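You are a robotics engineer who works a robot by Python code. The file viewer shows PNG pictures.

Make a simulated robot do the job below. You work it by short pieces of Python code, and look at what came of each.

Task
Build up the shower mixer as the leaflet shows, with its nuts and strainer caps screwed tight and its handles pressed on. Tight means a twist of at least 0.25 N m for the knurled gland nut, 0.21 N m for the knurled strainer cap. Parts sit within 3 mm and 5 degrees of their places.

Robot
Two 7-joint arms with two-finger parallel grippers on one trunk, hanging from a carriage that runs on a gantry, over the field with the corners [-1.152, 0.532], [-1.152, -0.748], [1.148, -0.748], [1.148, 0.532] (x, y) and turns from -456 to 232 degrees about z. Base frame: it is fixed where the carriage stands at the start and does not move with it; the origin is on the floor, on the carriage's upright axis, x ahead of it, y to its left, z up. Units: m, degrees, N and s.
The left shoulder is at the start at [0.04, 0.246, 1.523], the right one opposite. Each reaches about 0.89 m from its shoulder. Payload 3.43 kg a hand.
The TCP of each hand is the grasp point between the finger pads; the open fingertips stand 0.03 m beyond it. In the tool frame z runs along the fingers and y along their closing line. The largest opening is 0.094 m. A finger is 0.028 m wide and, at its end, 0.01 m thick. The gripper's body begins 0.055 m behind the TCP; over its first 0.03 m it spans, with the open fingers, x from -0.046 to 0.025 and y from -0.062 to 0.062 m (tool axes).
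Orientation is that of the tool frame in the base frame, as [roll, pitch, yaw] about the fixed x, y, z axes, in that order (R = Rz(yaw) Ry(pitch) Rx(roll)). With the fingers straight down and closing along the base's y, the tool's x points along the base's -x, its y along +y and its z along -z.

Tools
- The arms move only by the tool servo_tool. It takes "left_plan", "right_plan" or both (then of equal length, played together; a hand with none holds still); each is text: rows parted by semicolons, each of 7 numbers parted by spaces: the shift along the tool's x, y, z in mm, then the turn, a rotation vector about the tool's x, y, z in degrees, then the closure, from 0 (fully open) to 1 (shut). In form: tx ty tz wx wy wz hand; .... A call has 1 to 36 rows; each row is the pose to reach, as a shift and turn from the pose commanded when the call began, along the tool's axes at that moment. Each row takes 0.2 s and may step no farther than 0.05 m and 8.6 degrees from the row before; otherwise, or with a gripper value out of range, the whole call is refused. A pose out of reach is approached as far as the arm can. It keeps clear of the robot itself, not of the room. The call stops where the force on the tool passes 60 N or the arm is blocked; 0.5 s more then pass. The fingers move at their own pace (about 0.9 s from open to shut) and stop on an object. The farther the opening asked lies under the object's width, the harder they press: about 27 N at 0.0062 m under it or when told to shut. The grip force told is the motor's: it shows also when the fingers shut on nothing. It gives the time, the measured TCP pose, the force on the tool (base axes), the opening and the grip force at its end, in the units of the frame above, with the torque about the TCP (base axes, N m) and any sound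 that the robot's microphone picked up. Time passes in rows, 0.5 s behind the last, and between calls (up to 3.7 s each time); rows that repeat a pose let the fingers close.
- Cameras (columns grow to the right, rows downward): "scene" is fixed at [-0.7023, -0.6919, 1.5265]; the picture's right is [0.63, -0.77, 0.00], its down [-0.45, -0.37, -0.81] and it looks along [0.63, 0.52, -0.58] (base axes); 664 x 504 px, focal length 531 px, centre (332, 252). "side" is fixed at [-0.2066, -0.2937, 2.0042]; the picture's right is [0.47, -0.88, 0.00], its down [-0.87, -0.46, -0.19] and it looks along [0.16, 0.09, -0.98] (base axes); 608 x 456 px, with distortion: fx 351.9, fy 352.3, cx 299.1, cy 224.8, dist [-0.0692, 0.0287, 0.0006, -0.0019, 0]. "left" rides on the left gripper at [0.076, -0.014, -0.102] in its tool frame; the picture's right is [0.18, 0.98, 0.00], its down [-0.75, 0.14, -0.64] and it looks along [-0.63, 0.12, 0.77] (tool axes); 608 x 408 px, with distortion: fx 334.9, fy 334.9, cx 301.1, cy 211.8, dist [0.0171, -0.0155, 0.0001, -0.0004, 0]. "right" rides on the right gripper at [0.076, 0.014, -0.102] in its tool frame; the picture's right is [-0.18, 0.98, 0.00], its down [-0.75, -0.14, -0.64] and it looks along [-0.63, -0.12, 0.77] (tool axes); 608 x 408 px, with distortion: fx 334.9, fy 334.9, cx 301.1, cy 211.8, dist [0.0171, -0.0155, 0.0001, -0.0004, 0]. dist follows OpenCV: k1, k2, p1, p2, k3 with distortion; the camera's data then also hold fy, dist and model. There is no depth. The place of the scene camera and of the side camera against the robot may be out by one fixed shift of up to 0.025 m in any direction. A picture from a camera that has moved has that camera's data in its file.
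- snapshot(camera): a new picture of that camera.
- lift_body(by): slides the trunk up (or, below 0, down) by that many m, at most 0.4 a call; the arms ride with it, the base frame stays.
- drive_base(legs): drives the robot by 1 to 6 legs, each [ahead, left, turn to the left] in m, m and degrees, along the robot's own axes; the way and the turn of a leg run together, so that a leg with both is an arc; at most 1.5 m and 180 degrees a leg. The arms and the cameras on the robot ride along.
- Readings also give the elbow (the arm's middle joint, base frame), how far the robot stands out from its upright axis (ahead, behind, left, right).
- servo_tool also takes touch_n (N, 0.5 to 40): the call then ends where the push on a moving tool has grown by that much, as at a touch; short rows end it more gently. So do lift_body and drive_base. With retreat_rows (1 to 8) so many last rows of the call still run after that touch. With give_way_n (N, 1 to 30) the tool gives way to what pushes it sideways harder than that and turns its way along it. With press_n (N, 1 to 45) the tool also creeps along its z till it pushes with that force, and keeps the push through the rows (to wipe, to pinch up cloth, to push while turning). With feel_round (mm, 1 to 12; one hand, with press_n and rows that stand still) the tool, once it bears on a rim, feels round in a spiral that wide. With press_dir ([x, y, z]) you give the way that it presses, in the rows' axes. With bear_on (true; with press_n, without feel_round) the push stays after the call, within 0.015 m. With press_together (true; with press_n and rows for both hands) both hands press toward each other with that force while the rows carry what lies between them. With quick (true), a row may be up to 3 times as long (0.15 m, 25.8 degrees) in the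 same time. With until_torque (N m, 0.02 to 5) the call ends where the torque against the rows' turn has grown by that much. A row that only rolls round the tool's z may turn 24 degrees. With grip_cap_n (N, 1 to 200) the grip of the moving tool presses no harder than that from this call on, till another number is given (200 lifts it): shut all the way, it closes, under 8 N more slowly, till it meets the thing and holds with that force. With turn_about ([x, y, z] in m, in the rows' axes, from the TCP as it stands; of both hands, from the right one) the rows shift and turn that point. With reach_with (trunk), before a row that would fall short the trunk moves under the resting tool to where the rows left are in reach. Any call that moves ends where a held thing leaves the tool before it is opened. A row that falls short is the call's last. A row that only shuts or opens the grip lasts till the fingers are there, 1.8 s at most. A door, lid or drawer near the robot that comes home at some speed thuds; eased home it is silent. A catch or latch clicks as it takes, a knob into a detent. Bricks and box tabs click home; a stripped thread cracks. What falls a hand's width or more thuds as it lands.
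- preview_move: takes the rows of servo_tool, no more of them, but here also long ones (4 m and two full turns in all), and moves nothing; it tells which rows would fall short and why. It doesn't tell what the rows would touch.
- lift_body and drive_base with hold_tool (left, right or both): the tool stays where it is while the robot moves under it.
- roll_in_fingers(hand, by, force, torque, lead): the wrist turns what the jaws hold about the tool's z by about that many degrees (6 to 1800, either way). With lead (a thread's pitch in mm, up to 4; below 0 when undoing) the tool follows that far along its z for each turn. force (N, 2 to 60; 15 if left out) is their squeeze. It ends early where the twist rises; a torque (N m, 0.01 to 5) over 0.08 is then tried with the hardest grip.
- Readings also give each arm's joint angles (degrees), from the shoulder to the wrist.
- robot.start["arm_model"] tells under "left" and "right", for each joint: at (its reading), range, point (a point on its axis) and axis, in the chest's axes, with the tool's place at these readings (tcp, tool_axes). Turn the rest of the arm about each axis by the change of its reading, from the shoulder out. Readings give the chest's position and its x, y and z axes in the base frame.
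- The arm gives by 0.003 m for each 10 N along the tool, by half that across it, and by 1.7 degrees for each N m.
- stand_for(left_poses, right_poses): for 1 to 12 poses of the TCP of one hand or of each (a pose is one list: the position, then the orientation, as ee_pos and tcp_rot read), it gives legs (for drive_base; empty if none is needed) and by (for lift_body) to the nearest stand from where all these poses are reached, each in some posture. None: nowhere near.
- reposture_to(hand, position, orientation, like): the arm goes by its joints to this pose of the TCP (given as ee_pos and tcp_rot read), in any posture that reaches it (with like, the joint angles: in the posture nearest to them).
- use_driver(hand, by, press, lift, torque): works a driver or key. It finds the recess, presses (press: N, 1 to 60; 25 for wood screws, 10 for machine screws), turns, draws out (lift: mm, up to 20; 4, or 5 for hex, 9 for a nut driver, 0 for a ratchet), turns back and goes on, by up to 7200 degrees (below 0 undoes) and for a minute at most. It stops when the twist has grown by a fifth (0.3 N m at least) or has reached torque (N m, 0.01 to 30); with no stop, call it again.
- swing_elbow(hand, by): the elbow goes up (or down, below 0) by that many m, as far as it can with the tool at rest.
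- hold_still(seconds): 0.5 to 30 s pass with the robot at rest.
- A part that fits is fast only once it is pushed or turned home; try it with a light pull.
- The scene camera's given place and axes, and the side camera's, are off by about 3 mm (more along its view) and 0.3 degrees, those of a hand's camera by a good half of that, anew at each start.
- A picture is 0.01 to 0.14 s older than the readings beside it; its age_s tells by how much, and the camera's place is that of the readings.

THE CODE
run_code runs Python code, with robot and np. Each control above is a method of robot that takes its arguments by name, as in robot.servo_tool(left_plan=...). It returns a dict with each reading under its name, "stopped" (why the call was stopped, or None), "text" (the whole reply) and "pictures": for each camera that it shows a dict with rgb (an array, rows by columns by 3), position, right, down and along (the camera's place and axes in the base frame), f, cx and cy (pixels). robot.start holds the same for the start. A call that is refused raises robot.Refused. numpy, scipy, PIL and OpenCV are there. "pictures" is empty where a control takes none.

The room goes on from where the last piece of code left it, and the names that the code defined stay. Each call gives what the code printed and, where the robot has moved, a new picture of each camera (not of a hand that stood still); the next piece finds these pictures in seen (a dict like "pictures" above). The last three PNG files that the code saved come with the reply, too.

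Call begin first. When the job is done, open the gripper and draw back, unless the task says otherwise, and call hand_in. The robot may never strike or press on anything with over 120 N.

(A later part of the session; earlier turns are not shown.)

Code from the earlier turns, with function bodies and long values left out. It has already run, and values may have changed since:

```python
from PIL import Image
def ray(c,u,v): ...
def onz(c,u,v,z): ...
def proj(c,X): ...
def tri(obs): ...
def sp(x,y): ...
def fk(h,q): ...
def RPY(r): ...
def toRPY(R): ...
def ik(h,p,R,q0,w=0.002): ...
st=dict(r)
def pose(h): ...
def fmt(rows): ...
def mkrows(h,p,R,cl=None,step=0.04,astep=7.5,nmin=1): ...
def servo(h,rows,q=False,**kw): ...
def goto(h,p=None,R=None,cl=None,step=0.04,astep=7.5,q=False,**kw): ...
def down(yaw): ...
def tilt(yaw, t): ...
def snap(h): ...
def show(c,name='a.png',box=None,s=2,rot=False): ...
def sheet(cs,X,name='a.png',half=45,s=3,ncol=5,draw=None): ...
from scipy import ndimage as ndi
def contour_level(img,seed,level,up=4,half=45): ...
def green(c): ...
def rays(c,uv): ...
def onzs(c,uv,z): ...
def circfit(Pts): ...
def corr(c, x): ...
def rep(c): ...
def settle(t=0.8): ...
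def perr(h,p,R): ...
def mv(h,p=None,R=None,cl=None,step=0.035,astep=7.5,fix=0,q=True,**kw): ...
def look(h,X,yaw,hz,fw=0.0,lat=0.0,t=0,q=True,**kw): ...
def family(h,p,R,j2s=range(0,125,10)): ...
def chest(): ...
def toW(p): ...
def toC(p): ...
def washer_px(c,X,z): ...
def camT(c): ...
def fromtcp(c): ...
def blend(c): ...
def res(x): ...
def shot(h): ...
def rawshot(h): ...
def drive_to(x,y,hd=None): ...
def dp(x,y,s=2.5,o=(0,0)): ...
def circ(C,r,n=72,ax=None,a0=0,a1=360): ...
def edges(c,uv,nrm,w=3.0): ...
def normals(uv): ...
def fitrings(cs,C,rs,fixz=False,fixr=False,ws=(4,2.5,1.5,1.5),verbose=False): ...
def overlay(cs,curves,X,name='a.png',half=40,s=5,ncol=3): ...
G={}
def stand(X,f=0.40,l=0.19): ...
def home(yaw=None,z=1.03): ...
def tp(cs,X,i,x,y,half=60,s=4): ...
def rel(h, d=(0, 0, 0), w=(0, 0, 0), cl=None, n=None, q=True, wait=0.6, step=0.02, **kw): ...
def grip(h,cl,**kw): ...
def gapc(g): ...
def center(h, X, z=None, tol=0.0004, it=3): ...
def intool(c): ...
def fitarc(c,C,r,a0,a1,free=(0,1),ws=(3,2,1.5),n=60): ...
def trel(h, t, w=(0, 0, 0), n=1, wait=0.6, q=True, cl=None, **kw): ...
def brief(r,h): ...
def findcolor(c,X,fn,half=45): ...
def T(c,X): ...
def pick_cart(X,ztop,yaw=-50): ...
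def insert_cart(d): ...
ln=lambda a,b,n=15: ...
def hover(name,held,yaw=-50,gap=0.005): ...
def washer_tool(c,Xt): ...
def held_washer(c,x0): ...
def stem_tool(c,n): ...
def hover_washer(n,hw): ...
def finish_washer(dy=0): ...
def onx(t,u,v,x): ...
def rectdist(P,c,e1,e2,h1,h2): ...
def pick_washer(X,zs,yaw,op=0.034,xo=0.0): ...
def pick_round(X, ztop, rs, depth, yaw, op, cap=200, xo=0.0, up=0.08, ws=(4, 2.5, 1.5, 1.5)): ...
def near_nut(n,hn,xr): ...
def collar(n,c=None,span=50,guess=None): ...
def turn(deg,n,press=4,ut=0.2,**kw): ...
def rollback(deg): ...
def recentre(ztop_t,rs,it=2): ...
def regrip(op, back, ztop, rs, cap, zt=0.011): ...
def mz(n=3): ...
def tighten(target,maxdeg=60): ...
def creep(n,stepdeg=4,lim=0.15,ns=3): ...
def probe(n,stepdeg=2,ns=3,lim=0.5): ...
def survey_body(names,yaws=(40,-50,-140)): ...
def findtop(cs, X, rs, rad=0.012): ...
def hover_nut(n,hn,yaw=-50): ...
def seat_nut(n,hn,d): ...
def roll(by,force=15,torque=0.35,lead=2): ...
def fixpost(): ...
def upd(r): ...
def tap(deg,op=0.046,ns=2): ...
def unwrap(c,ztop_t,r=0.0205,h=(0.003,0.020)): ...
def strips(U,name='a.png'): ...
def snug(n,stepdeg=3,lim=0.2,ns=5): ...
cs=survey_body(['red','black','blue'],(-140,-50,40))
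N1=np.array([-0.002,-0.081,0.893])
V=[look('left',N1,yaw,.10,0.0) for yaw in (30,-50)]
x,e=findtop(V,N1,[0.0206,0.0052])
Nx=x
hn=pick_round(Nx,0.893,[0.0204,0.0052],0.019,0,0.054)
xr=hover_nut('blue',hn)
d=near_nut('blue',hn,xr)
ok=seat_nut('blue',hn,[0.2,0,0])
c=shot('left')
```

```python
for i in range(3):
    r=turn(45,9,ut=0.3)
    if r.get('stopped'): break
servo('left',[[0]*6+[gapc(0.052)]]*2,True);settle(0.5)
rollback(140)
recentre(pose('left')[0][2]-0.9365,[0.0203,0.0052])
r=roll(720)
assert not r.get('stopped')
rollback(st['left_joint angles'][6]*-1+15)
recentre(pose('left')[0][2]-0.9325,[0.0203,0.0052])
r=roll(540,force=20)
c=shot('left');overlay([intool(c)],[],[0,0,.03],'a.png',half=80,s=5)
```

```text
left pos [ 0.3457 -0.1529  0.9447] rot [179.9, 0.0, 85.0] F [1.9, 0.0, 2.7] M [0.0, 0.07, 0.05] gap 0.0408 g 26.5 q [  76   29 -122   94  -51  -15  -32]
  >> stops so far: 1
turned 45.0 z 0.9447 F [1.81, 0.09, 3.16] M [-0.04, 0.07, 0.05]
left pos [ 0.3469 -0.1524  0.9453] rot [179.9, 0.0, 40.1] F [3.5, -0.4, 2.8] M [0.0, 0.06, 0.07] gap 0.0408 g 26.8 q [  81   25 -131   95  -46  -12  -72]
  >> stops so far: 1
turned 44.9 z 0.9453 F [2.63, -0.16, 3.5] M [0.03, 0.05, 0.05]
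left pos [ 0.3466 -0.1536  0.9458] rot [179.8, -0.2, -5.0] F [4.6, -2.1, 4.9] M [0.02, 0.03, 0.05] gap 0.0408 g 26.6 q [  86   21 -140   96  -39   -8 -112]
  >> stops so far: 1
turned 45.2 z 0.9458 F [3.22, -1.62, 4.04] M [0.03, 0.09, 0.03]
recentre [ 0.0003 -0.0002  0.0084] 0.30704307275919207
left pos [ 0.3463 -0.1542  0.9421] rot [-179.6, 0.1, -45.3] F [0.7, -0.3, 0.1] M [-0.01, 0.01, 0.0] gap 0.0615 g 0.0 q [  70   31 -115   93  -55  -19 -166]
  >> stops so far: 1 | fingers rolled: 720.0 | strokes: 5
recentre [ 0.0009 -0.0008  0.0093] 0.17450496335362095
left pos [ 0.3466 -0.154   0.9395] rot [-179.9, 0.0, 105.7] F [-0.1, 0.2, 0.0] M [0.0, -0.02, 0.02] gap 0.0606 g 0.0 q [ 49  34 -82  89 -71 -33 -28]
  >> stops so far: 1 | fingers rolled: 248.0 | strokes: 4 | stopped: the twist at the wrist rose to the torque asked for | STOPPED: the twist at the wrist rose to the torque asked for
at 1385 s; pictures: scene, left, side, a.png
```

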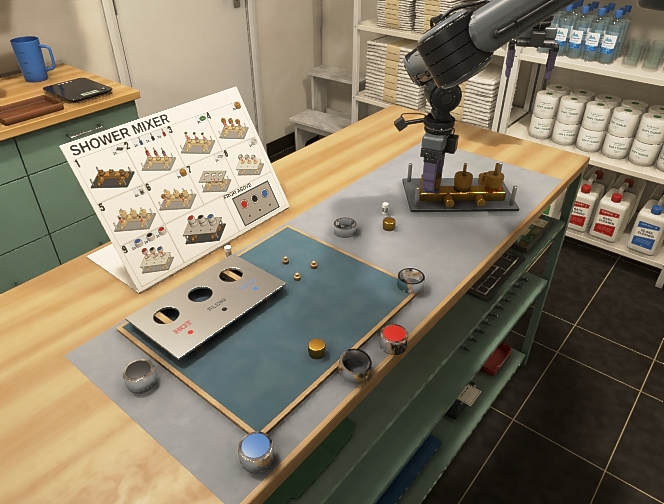

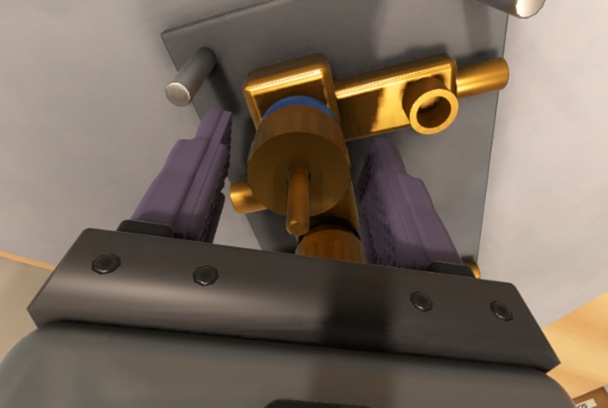

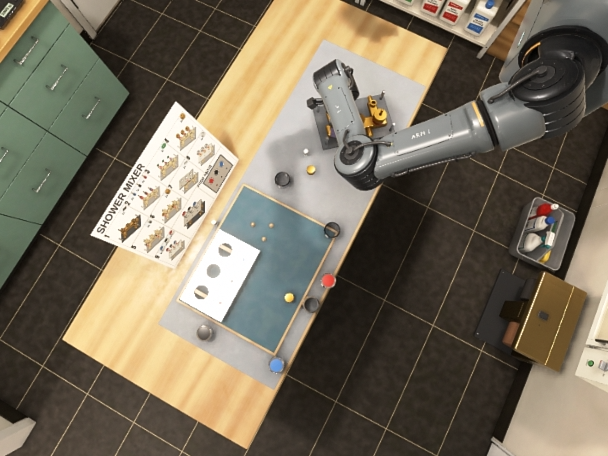

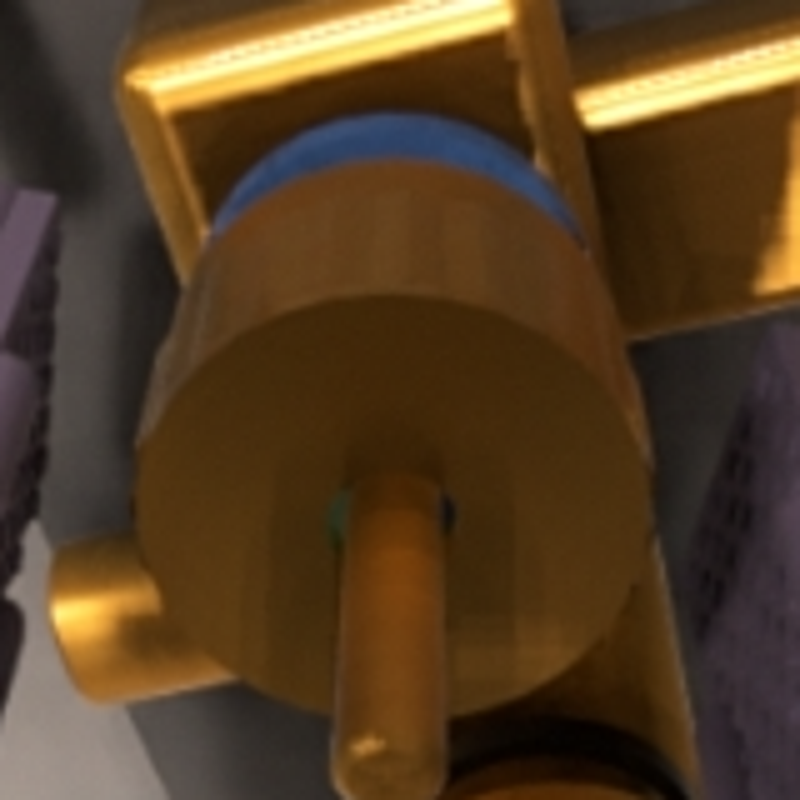

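```python
def snug(n,stepdeg=3,lim=0.2,ns=4,peak=0.72):
    g0=st['left_finger_gap'];hist=[];pk=[]
    for k in range(n):
        r=servo('left',[[0,0,0,0,0,stepdeg*i/4,1.0] for i in range(1,5)],True);m0=st['left_moment'][2];pk.append(m0)
        m,v=mz(ns);hist.append(np.mean(v[1:]));print(st['left_tcp_rot'][2],m0,v,round(hist[-1],2),st['left_finger_gap'])
        if (k>0 and np.mean(hist[-2:])>lim) or (k>1 and np.mean(pk[-3:])>peak) or m0>peak+0.2: break
fixpost()
rollback(45)
recentre(pose('left')[0][2]-0.930,[0.0203,0.0052])
grip('left',1.0,grip_cap_n=200);brief(st,'left')
snug(15)
```

```text
recentre [ 0.0007 -0.0012  0.0103] 0.1938074611824946
gap 0.0386 force 26.8 [-0.26, 0.31, 0.49]
left pos [ 0.3466 -0.1537  0.9405] rot [180.0, 0.0, 150.6] F [-1.0, -0.3, 0.2] M [-0.45, 0.05, 0.05] gap 0.0386 g 26.8 q [ 57  34 -95  90 -65 -27  22]
  >> stops so far: 1
147.5 0.52 [0.26, 0.2, 0.16, 0.13] 0.16 0.0386
144.7 0.37 [0.2, 0.23, 0.23, 0.21] 0.22 0.0386
141.7 0.36 [0.16, 0.11, 0.1, 0.25] 0.15 0.0386
138.8 0.34 [0.06, 0.05, 0.17, 0.28] 0.17 0.0386
135.6 0.66 [0.44, 0.18, 0.06, -0.11] 0.04 0.0386
132.6 0.4 [0.02, -0.07, 0.1, 0.25] 0.09 0.0386
129.6 0.15 [-0.04, 0.27, -0.06, 0.24] 0.15 0.0386
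126.7 0.65 [0.22, 0.04, -0.02, -0.07] -0.02 0.0386
123.8 0.41 [0.35, 0.39, 0.33, 0.26] 0.33 0.0386
120.8 0.65 [0.46, 0.33, 0.31, 0.17] 0.27 0.0386
at 1425 s; pictures: scene, left, side
```

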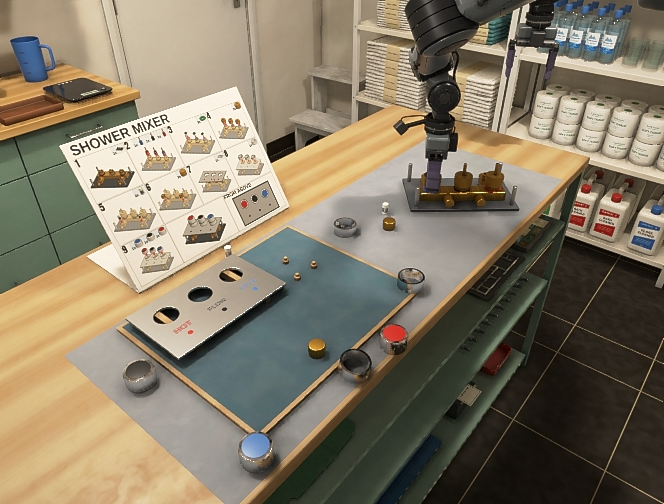

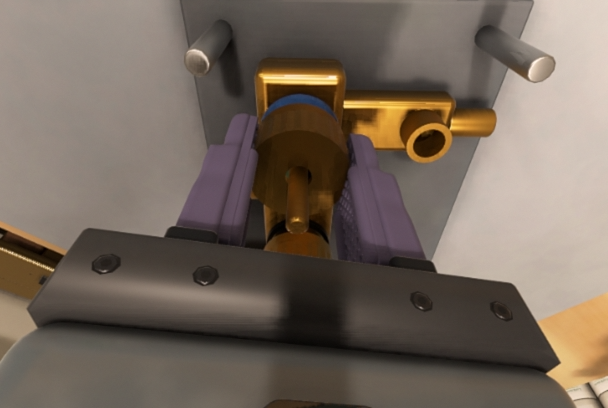

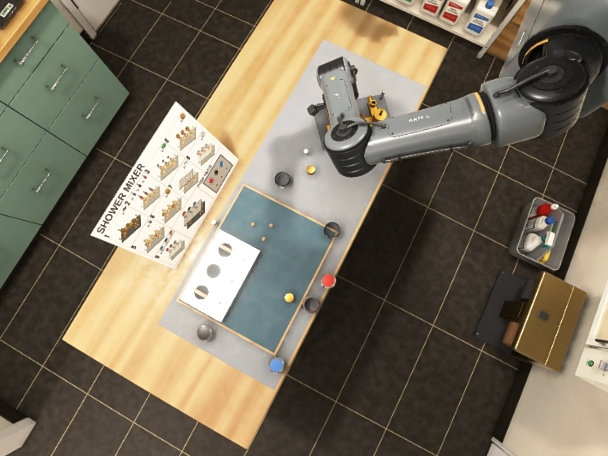

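```python
snug(4,lim=1,peak=0.66)
grip('left',gapc(0.06));rel('left',[0,0,0.08])
grip('left',0.0)
u=np.array([0.0975,-0.1135,0]);u/=np.linalg.norm(u);w=np.array([-u[1],u[0],0]);print(u,w)
SB=np.array([*(G['blue']+w*0.061)[:2],0.906]);SR=np.array([*(G['red']+w*0.061)[:2],0.906]);print(SB,SR)
mid=(SB+SR)/2
VS=[look('left',mid,yaw,.12,0.0) for yaw in (-140,-50,40)]
VB=[look('left',SB,yaw,.11,0.0) for yaw in (40,-50,-140)]
for n,X,cs in (('sb',SB,VB+[VS[0],VS[2]]),('sr',SR,VS)):
    x,e=findtop(cs,X,[0.0112,0.0078],0.004);x,e=fitrings(cs,x[:3],x[3:]);print(n,x,e);G[n]=x[:3];G[n+'_r']=x[3:]
overlay(VB+VS,[circ(G[n],r_,24) for n in('sb','sr') for r_ in G[n+'_r']],np.array([G['sb']]*3+[G['sr']]*3),'a.png',half=35,s=6)
for n in('red','black','blue'):
    x,e=fitrings([VS[2],VB[2]] if n!='red' else [VS[2]],[*G[n][:2],0.930],[0.0206],fixz=True);print('nut',x,e)
```

```text
117.8 0.78 [0.49, 0.4, 0.26, 0.06] 0.24 0.0386
114.7 0.6 [0.27, 0.02, -0.07, -0.06] -0.04 0.0386
111.8 0.75 [0.51, 0.43, 0.34, 0.22] 0.33 0.0386
gap 0.0595 force 0.0 [-0.4, -0.17, 0.14]
gap 0.0935 force 0.0 [-0.3, -0.21, -0.18]
[ 0.6516 -0.7585  0.    ] [0.7585 0.6516 0.    ]
[ 0.3927 -0.1142  0.906 ] [ 0.4896 -0.2275  0.906 ]
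sb [ 0.3936 -0.1138  0.901   0.0106  0.0073] 0.27345233423211707
sr [ 0.4909 -0.2259  0.8987  0.0091  0.0088] 0.5480445963631102
numpy/_core/fromnumeric.py:3860: RuntimeWarning: Mean of empty slice.
  return _methods._mean(a, axis=axis, dtype=dtype,
numpy/_core/_methods.py:144: RuntimeWarning: invalid value encountered in scalar divide
  ret = ret.dtype.type(ret / rcount)
nut [ 0.4433 -0.2672  0.93    0.0206] nan
nut [ 0.3949 -0.2119  0.93    0.0217] 0.2412392114293817
nut [ 0.3461 -0.1544  0.93    0.0214] 0.25673958724324175
at 1459 s; pictures: scene, left, side, a.png
```

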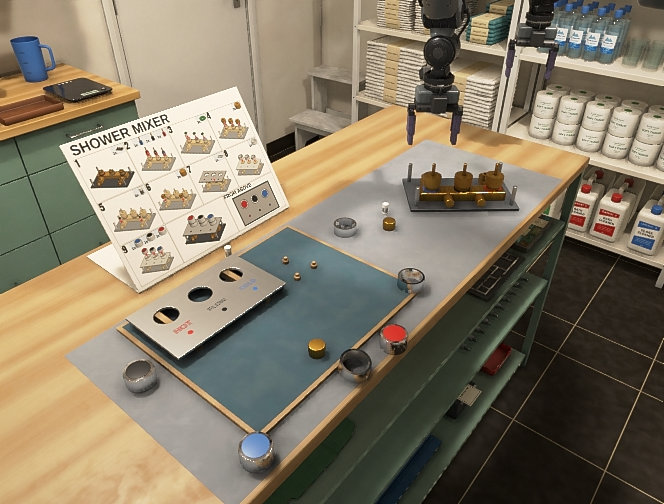

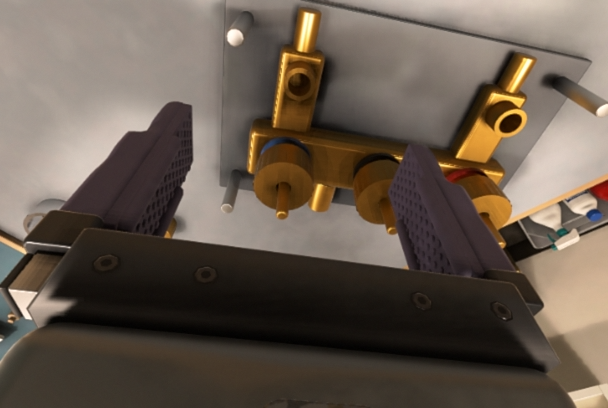

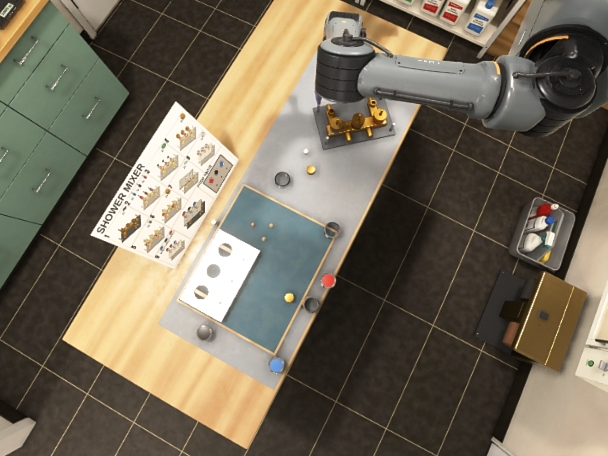

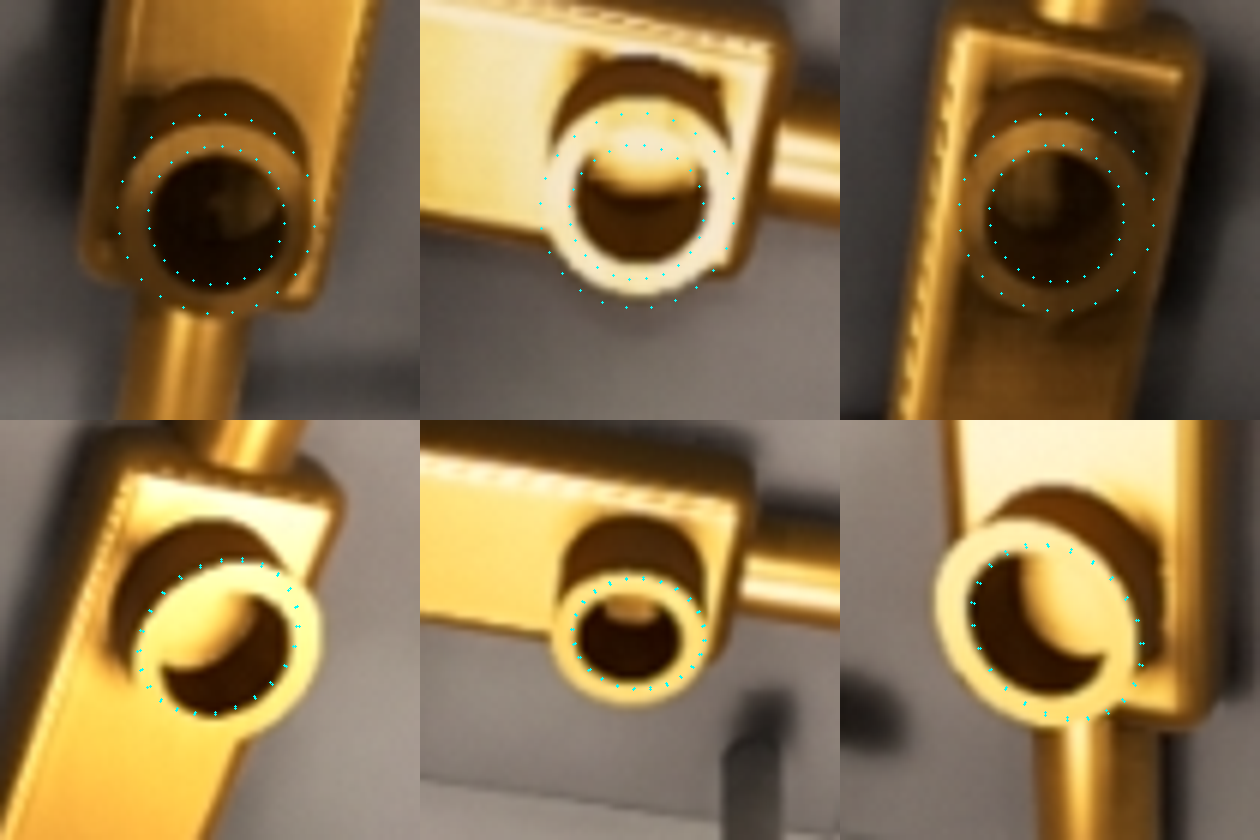

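```python
x,e=fitrings(VS,[0.4909,-0.2265,0.901],[0.0106,0.0073],fixr=True);print(x,e);G['sr']=x[:3]
home(-50,1.04)
S2=np.array([0.2294,-0.1007,0.884])
stand(S2,l=0.2)
V=[look('left',S2,yaw,.085,0.0) for yaw in (-140,-50,30)]
x,e=findtop(V,S2,[0.0066],0.004);x,e=fitrings(V,x[:3],x[3:]);print(x,e);Sx=x
overlay(V,[circ(x[:3],x[3],24),circ([x[0],x[1],0.860],x[3],24)],S2,'a.png',half=35,s=7)
```

```text
[ 0.4908 -0.2277  0.8998  0.0106  0.0073] 0.4034139573470238
at [0.4295, -0.4975, 90.1]
[ 0.2293 -0.1008  0.8858  0.0069] 0.24907379148451259
at 1477 s; pictures: scene, right, left, side, a.png
```

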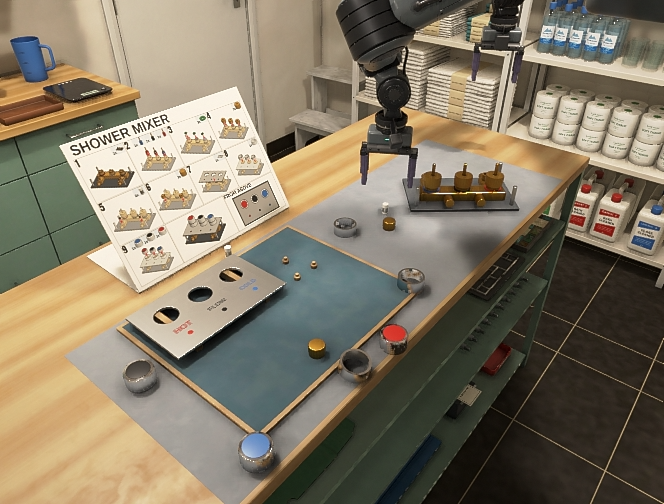

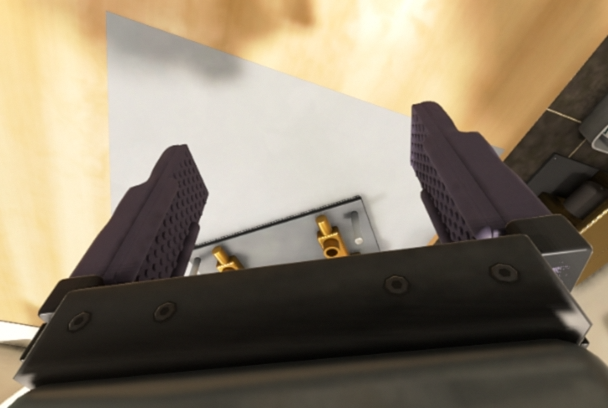

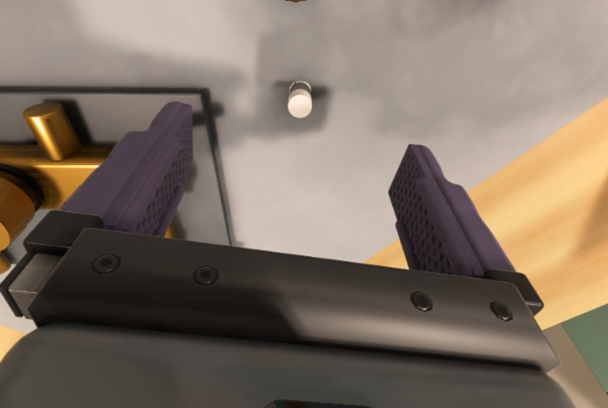

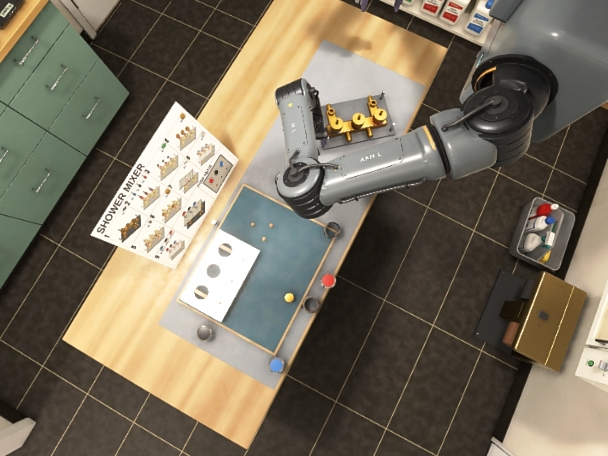

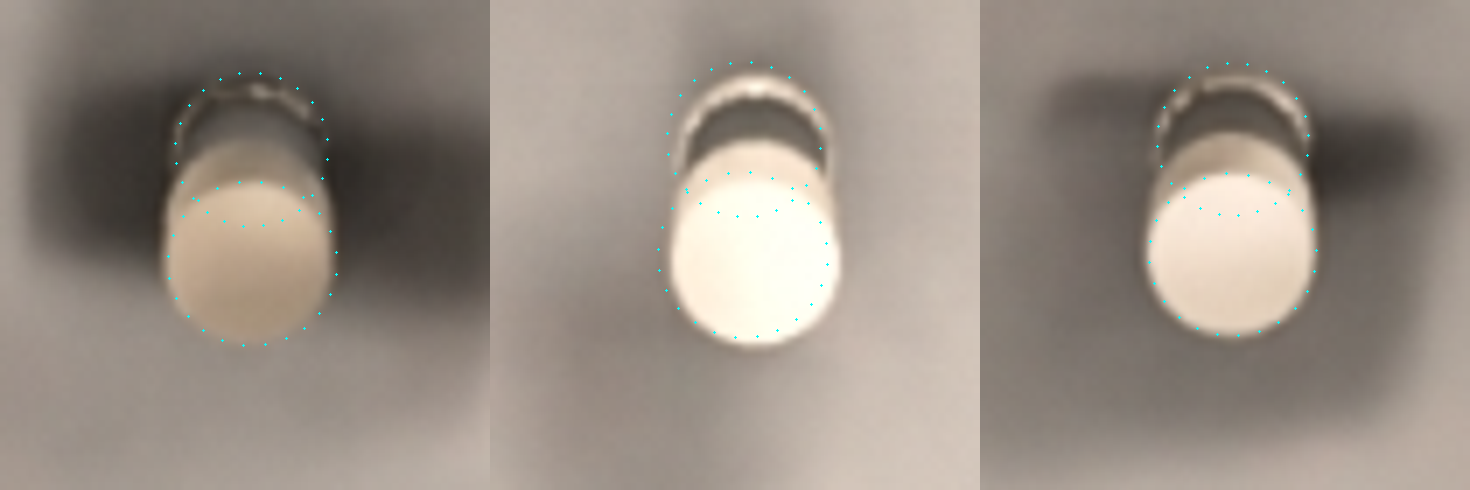

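```python
hs=pick_round(Sx,0.8845,[0.0068],0.007,-50,0.026,cap=14)
def hover_str(n,hs,yaw=-50):
    X=G[n];hb=np.array([hs[0],hs[1],hs[2]+0.024])
    mv('left',[X[0],X[1],1.04],down(yaw))
    mv('left',[X[0],X[1],0.901+hb[2]+0.025],down(yaw))
    c=shot('left');t=intool(c);Xs=T(c,[X[0],X[1],0.9005])
    xr,e=fitarc(t,Xs,0.0106,-110,110);print(Xs,xr,e)
    trel('left',[(xr[0]-hb[0])*1000,(xr[1]-hb[1])*1000,(Xs[2]-hb[2]-0.004)*1000],n=3)
    c2=shot('left');t2=intool(c2);Xs=T(c2,[X[0],X[1],0.9005])
    x2,e=fitarc(t2,[hb[0],hb[1],Xs[2]],0.0106,-75,75);h2,e2=fitarc(t2,hb,0.0068,-60,60,ws=(2,1.5));print(x2,e,h2,e2)
    overlay([t,t2],[circ(xr[:3],.0106,24),circ(x2[:3],.0106,24),circ(hb,.0068,24),circ(hs,.0068,24)],[0,0,.045],'a.png',half=50,s=7)
    return (x2[:3]-hb)*1000
home(-50,1.04)
stand(G['sb'],l=0.17)
d=hover_str('sb',hs);print(d)
```

```text
top in tool [0.0012 0.0005 0.0448 0.0068] 0.14751562833460002
[-0.0014 -0.001   0.0244  0.0068] 0.1134589586556967 [ 0.2287 -0.0999  0.9089]
gap 0.0126 force 13.8 [0.39, 0.27, 0.24]
held [-0.0003 -0.0008  0.0244  0.0068] 0.13009580870345888
at [0.5674, -0.5144, 90.3]
[ 0.0023 -0.0023  0.0714] [ 0.0024 -0.0031  0.0714  0.0106] 4.98473594835497e-05
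[-0.0017 -0.0009  0.0537  0.0106] 0.029974927199682533 [ 0.0002 -0.0007  0.0484  0.0068] 0.07828422603959012
[-1.4113 -0.1284  5.2717]
at 1503 s; pictures: scene, right, left, side, c.png, a.png
```

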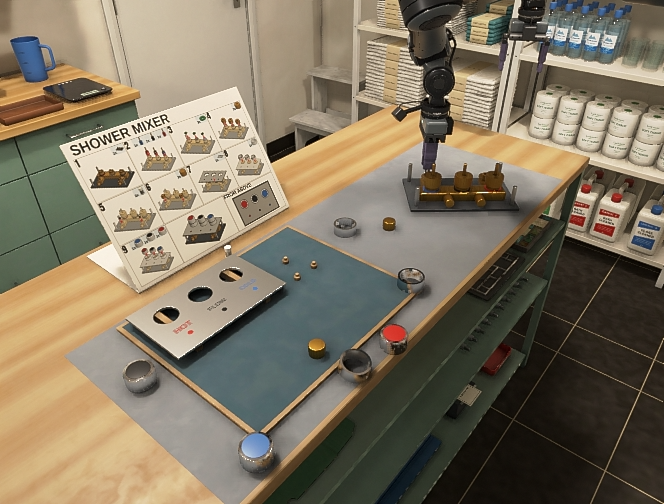

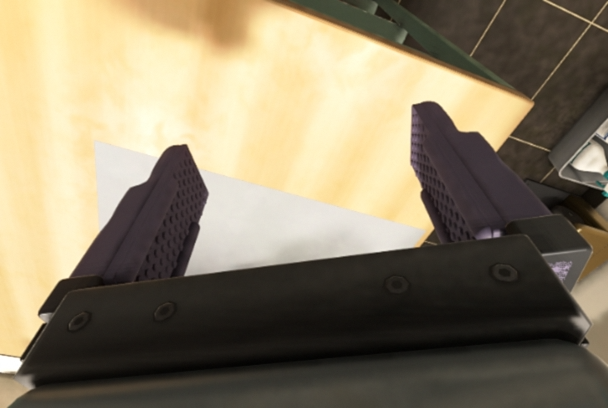

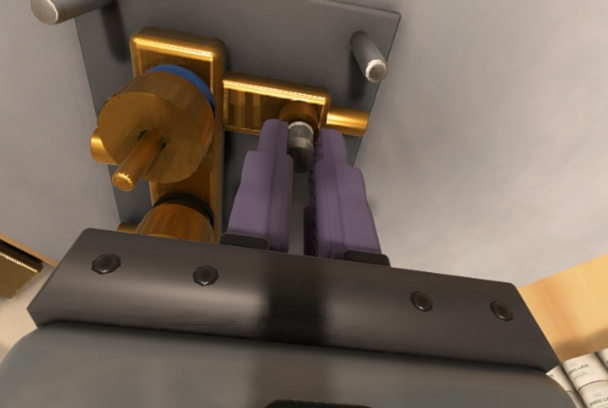

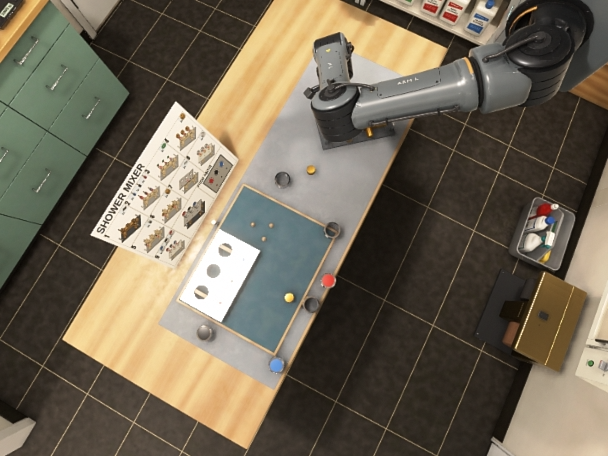

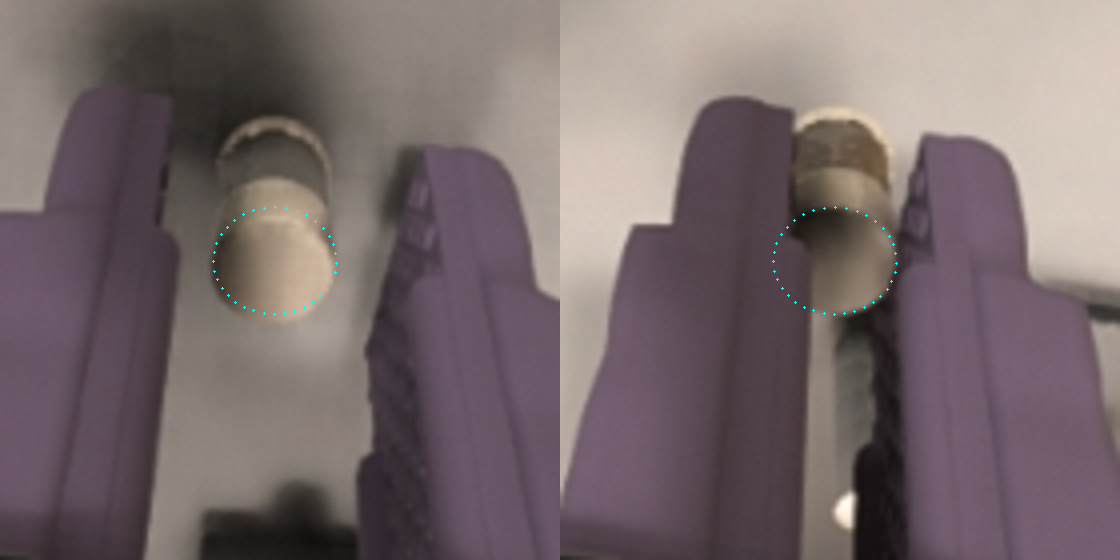

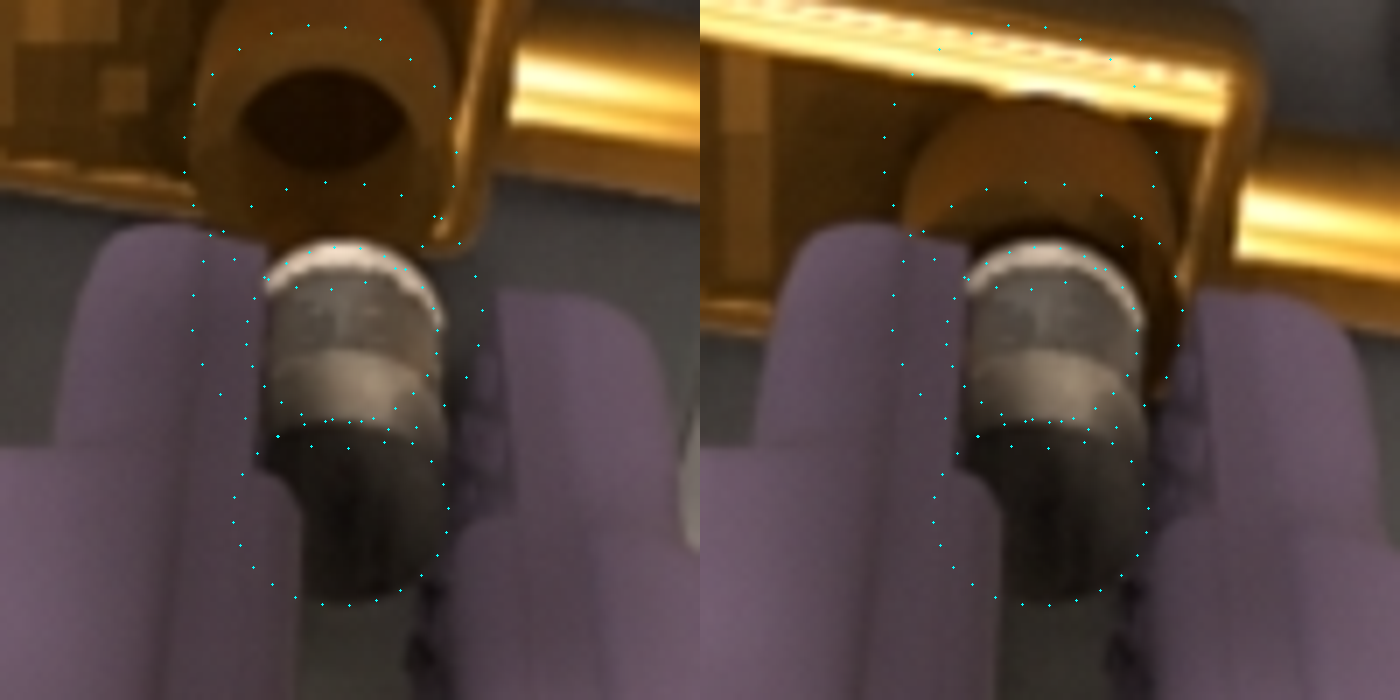

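```python
def edges(c,uv,nrm,w=3.0):
    img=c.get('_f')
    if img is None: img=c['_f']=ndi.gaussian_filter(c['rgb'].astype(np.float32),(0.5,0.5,0))
    ts=np.arange(-w-.5,w+.51,0.125)
    X=uv[:,None,:]+ts[None,:,None]*nrm[:,None,:]
    pr=np.stack([ndi.map_coordinates(img[...,k],[X[...,1],X[...,0]],order=3,mode='nearest') for k in range(3)],-1)
    g=np.linalg.norm(pr[:,8:]-pr[:,:-8],axis=-1);tt=ts[4:-4]
    i=(g*np.exp(-0.5*(tt/(w*1.2))**2)).argmax(1)
    ok=(i>0)&(i<len(tt)-1)&(g[np.arange(len(i)),i]>3)&(uv[:,0]>2)&(uv[:,1]>2)&(uv[:,0]<605)
    return uv+tt[i][:,None]*nrm,ok,g[np.arange(len(i)),i]
def gam(t,g=0.55):
    d=dict(t);d['rgb']=(255*(t['rgb']/255.)**g).astype(np.uint8);d.pop('_f',None);return d
hb=np.array([-0.0002,-0.0007,0.0497])
def chk_str(n,hb):
    c2=shot('left');t2=gam(intool(c2));Xs=T(c2,[*G[n][:2],0.9005])
    x2,e=fitarc(t2,[hb[0],hb[1],Xs[2]],0.0106,-65,65);print(x2,e)
    overlay([t2],[circ(x2[:3],.0106,24),circ(x2[:3],.0073,24),circ(hb,.0068,24)],[0,0,.045],'a.png',half=45,s=8)
    return (x2[:3]-hb)*1000
trel('left',[-1.6,-0.2,1.0])
d=chk_str('sb',hb);print(d)
```

```text
[ 0.0003 -0.001   0.0514  0.0106] 0.11728462908715623
[ 0.5326 -0.3293  1.7166]
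at 1504 s; pictures: scene, side, a.png
```

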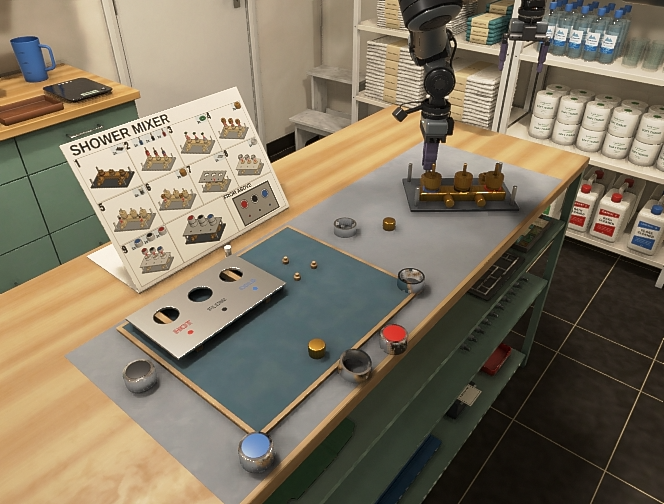

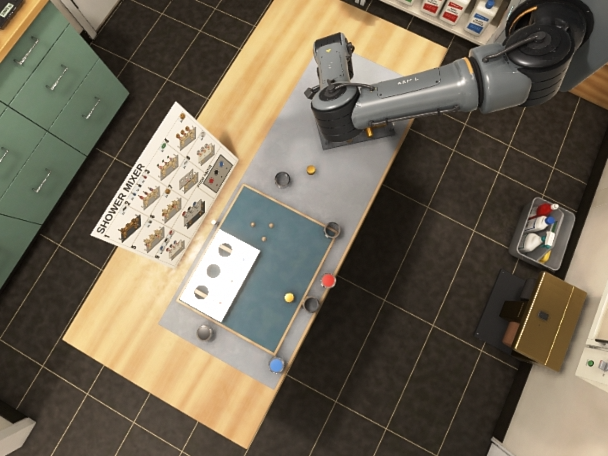

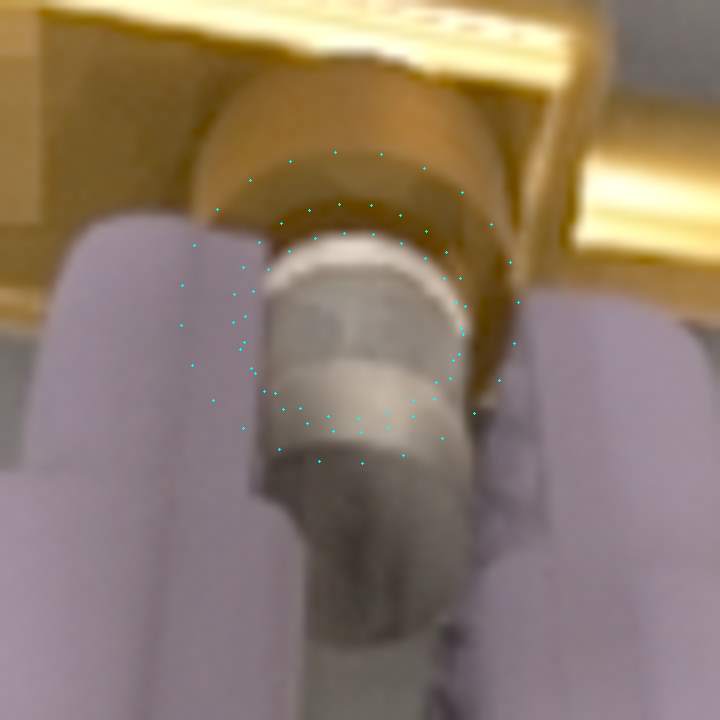

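```python
trel('left',[0.3,-0.2,0])
r=trel('left',[0,0,20],n=20,touch_n=2)
print('bottom',st['left_ee_pos'][2]-hb[2],'tips',st['left_ee_pos'][2]-0.03,st['left_mean force'])
c=shot('left');overlay([gam(intool(c))],[],[0,0,.04],'a.png',half=45,s=8)
```

```text
left pos [ 0.3937 -0.1139  0.935 ] rot [179.6, -0.3, 129.7] F [-0.1, 0.0, 0.9] M [0.01, 0.02, 0.01] gap 0.0129 g 14.9 q [  65   33 -108   92  -58  -22    5]
  >> stops so far: 1 | stopped in row 20 (left hand): the force on the tool changed by as much as was asked; the commanded pose now lies on the row's line, as far along as the tool got
bottom 0.8851 tips 0.9047999999999999 [0.02, -0.14, 0.35]
at 1510 s; pictures: scene, left, side, a.png
```

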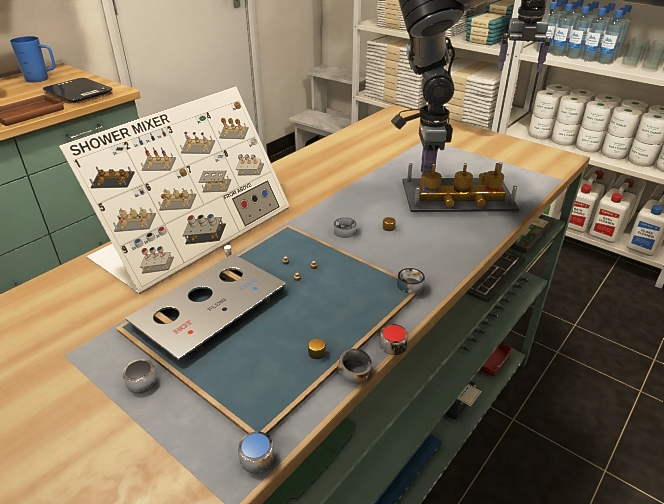

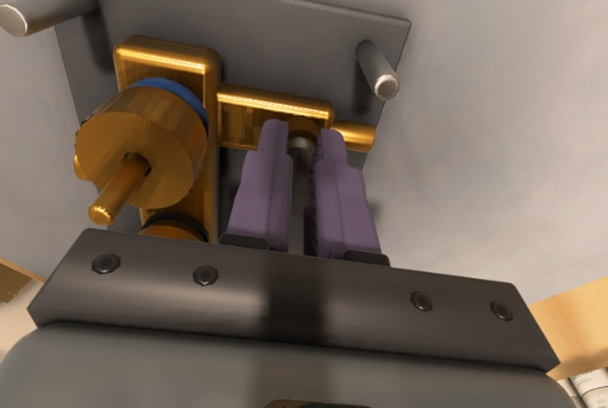

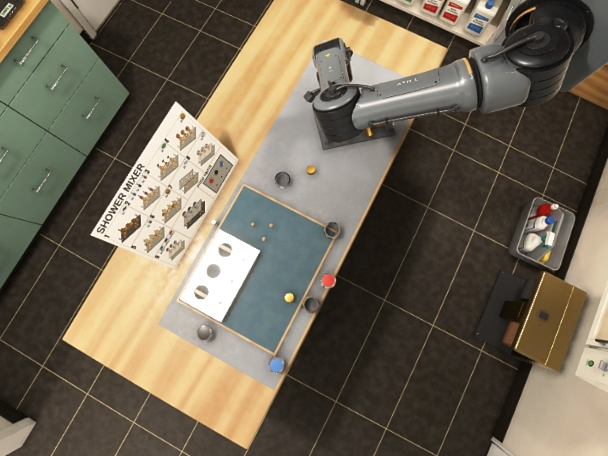

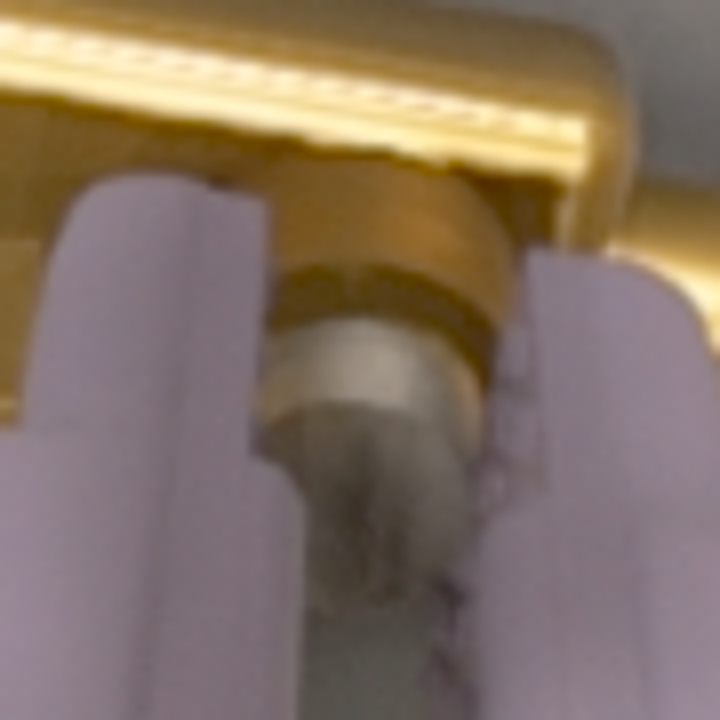

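```python
r=trel('left',[0,0,4],n=4,touch_n=5);print('bottom',st['left_ee_pos'][2]-hb[2])
grip('left',gapc(0.026));rel('left',[0,0,0.09])
c=shot('left');overlay([gam(intool(c),0.8)],[],T(c,G['sb']),'b.png',half=45,s=6)
home(0,1.04)
S1=np.array([-0.126,0.050,0.8845])
stand(S1,f=0.44,l=0.19);print(st['right_ee_pos'])
V=[look('left',S1,yaw,.09,0.0,q=False) for yaw in (50,0)]
x,e=findtop(V,S1,[0.0068],0.008);print(x,e);Sx=x
overlay(V,[circ(x[:3],x[3],24),circ([x[0],x[1],0.860],x[3],24)],S1,'a.png',half=60,s=5)
```

```text
left pos [ 0.3927 -0.113   0.9348] rot [179.6, -0.3, 129.7] F [0.1, -0.5, -0.4] M [-0.01, 0.0, 0.0] gap 0.0129 g 14.1 q [  64   33 -107   92  -58  -22    5]
  >> stops so far: 1 | stopped in row 4 (left hand): the force on the tool changed by as much as was asked; the commanded pose now lies on the row's line, as far along as the tool got
bottom 0.8851
gap 0.0258 force 0.1 [-0.02, 0.16, 0.08]
at [0.0582, -0.3866, 89.7]
[0.3307, -0.0063, 1.0928]
left pos [-0.1259  0.05    0.9749] rot [-179.7, 0.0, -130.3] F [0.1, -0.4, -0.1] M [0.0, -0.04, 0.03] gap 0.0258 g 0.2 q [ 63  35 -95  89 -68 -21 101]
  >> stops so far: 1
left pos [-0.1256  0.0498  0.9734] rot [179.9, 0.0, -179.7] F [0.3, -0.2, 0.1] M [0.0, 0.0, 0.0] gap 0.0258 g 0.1 q [  68   34 -104   90  -63  -18   55]
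  >> stops so far: 1
[-0.1264  0.0513  0.8845  0.0068] 0.24831858210384133
at 1529 s; pictures: scene, right, left, side, b.png, a.png
```

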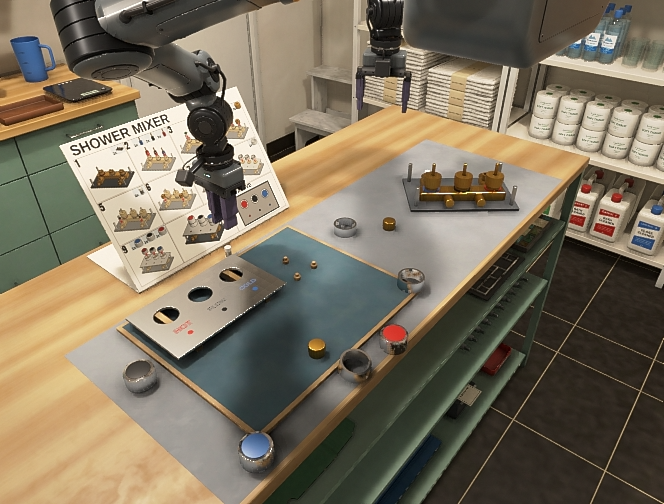

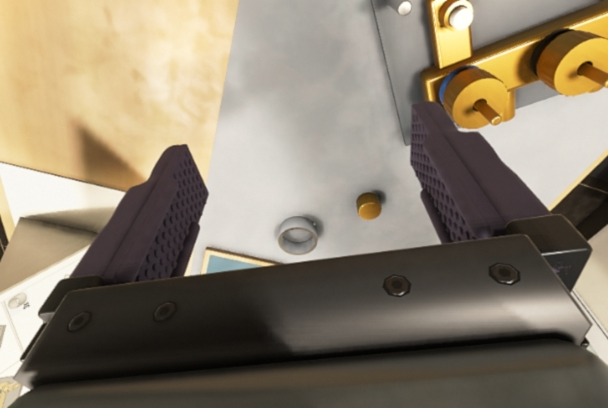

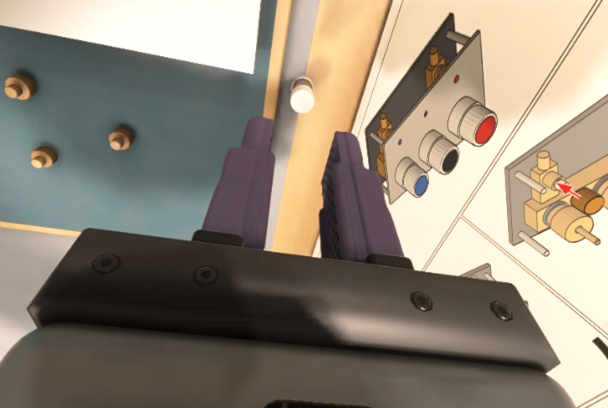

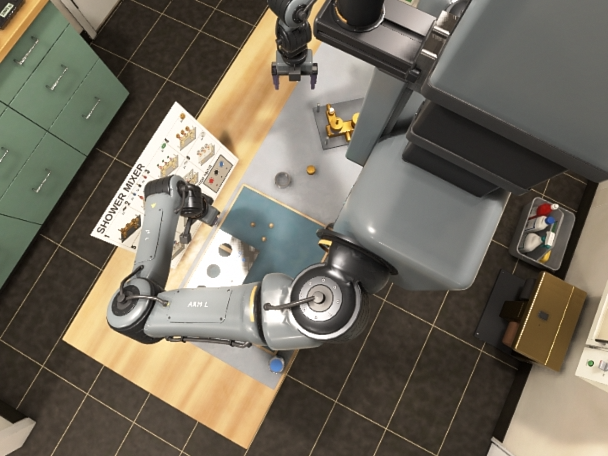

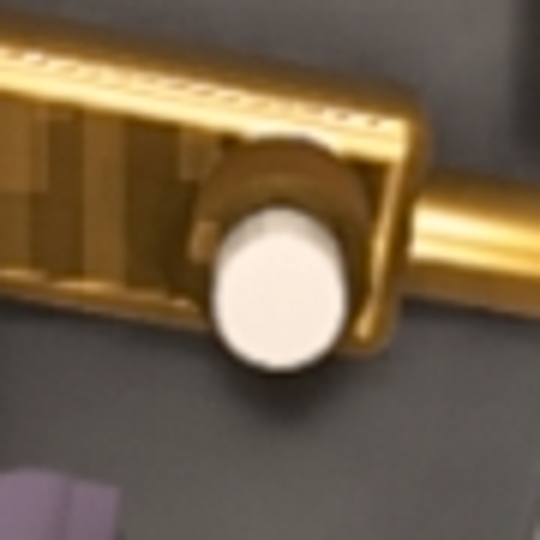

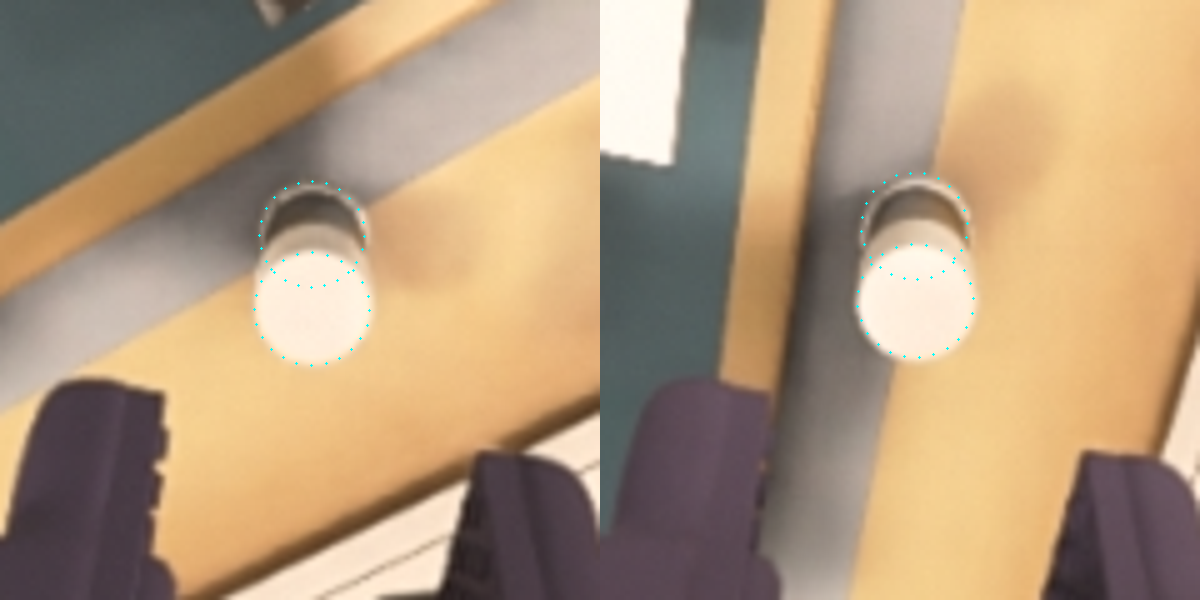

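```python
hs=pick_round(Sx,0.885,[0.0068],0.007,0,0.025,cap=14)
home(0,1.04)
stand(G['sr'],l=0.17)
mv('left',None,down(-50))
d=hover_str('sr',hs);print(d)
t=gam(intool(shot('left')));h2,e2=fitarc(t,[hs[0],hs[1],hs[2]+0.0253],0.0068,-60,60,ws=(2,1.5));print(h2,e2)
hb=np.r_[(h2[:2]+hs[:2])/2,h2[2]]
Image.open('a.png').save('b.png')
d=chk_str('sr',hb);print(d)
```

```text
top in tool [-0.0018 -0.0001  0.046   0.0068] 0.12413700419992173
[ 0.0011 -0.0009  0.0222  0.0068] 0.13310719854577502 [-0.1257  0.0512  0.9072]
gap 0.0130 force 12.7 [-0.23, 0.17, -0.42]
held [ 0.0002 -0.0009  0.0224  0.0068] 0.25356009386523254
at [0.6651, -0.628, 90.1]
[ 0.0017 -0.0024  0.0694] [ 0.0015 -0.0028  0.0694  0.0106] 0.36345957524988065
[-0.0004 -0.0002  0.052   0.0106] 0.21360541440321476 [ 0.0007 -0.0008  0.0464  0.0068] 0.06140628348769413
[-0.5583  0.7267  5.6378]
[ 0.0003 -0.0007  0.0477  0.0068] 0.06418257896677868
[-0.0005  0.001   0.052   0.0106] 0.1595717188072479
[-0.7941  1.8007  4.3378]
at 1557 s; pictures: scene, right, left, side, c.png, b.png, a.png
```

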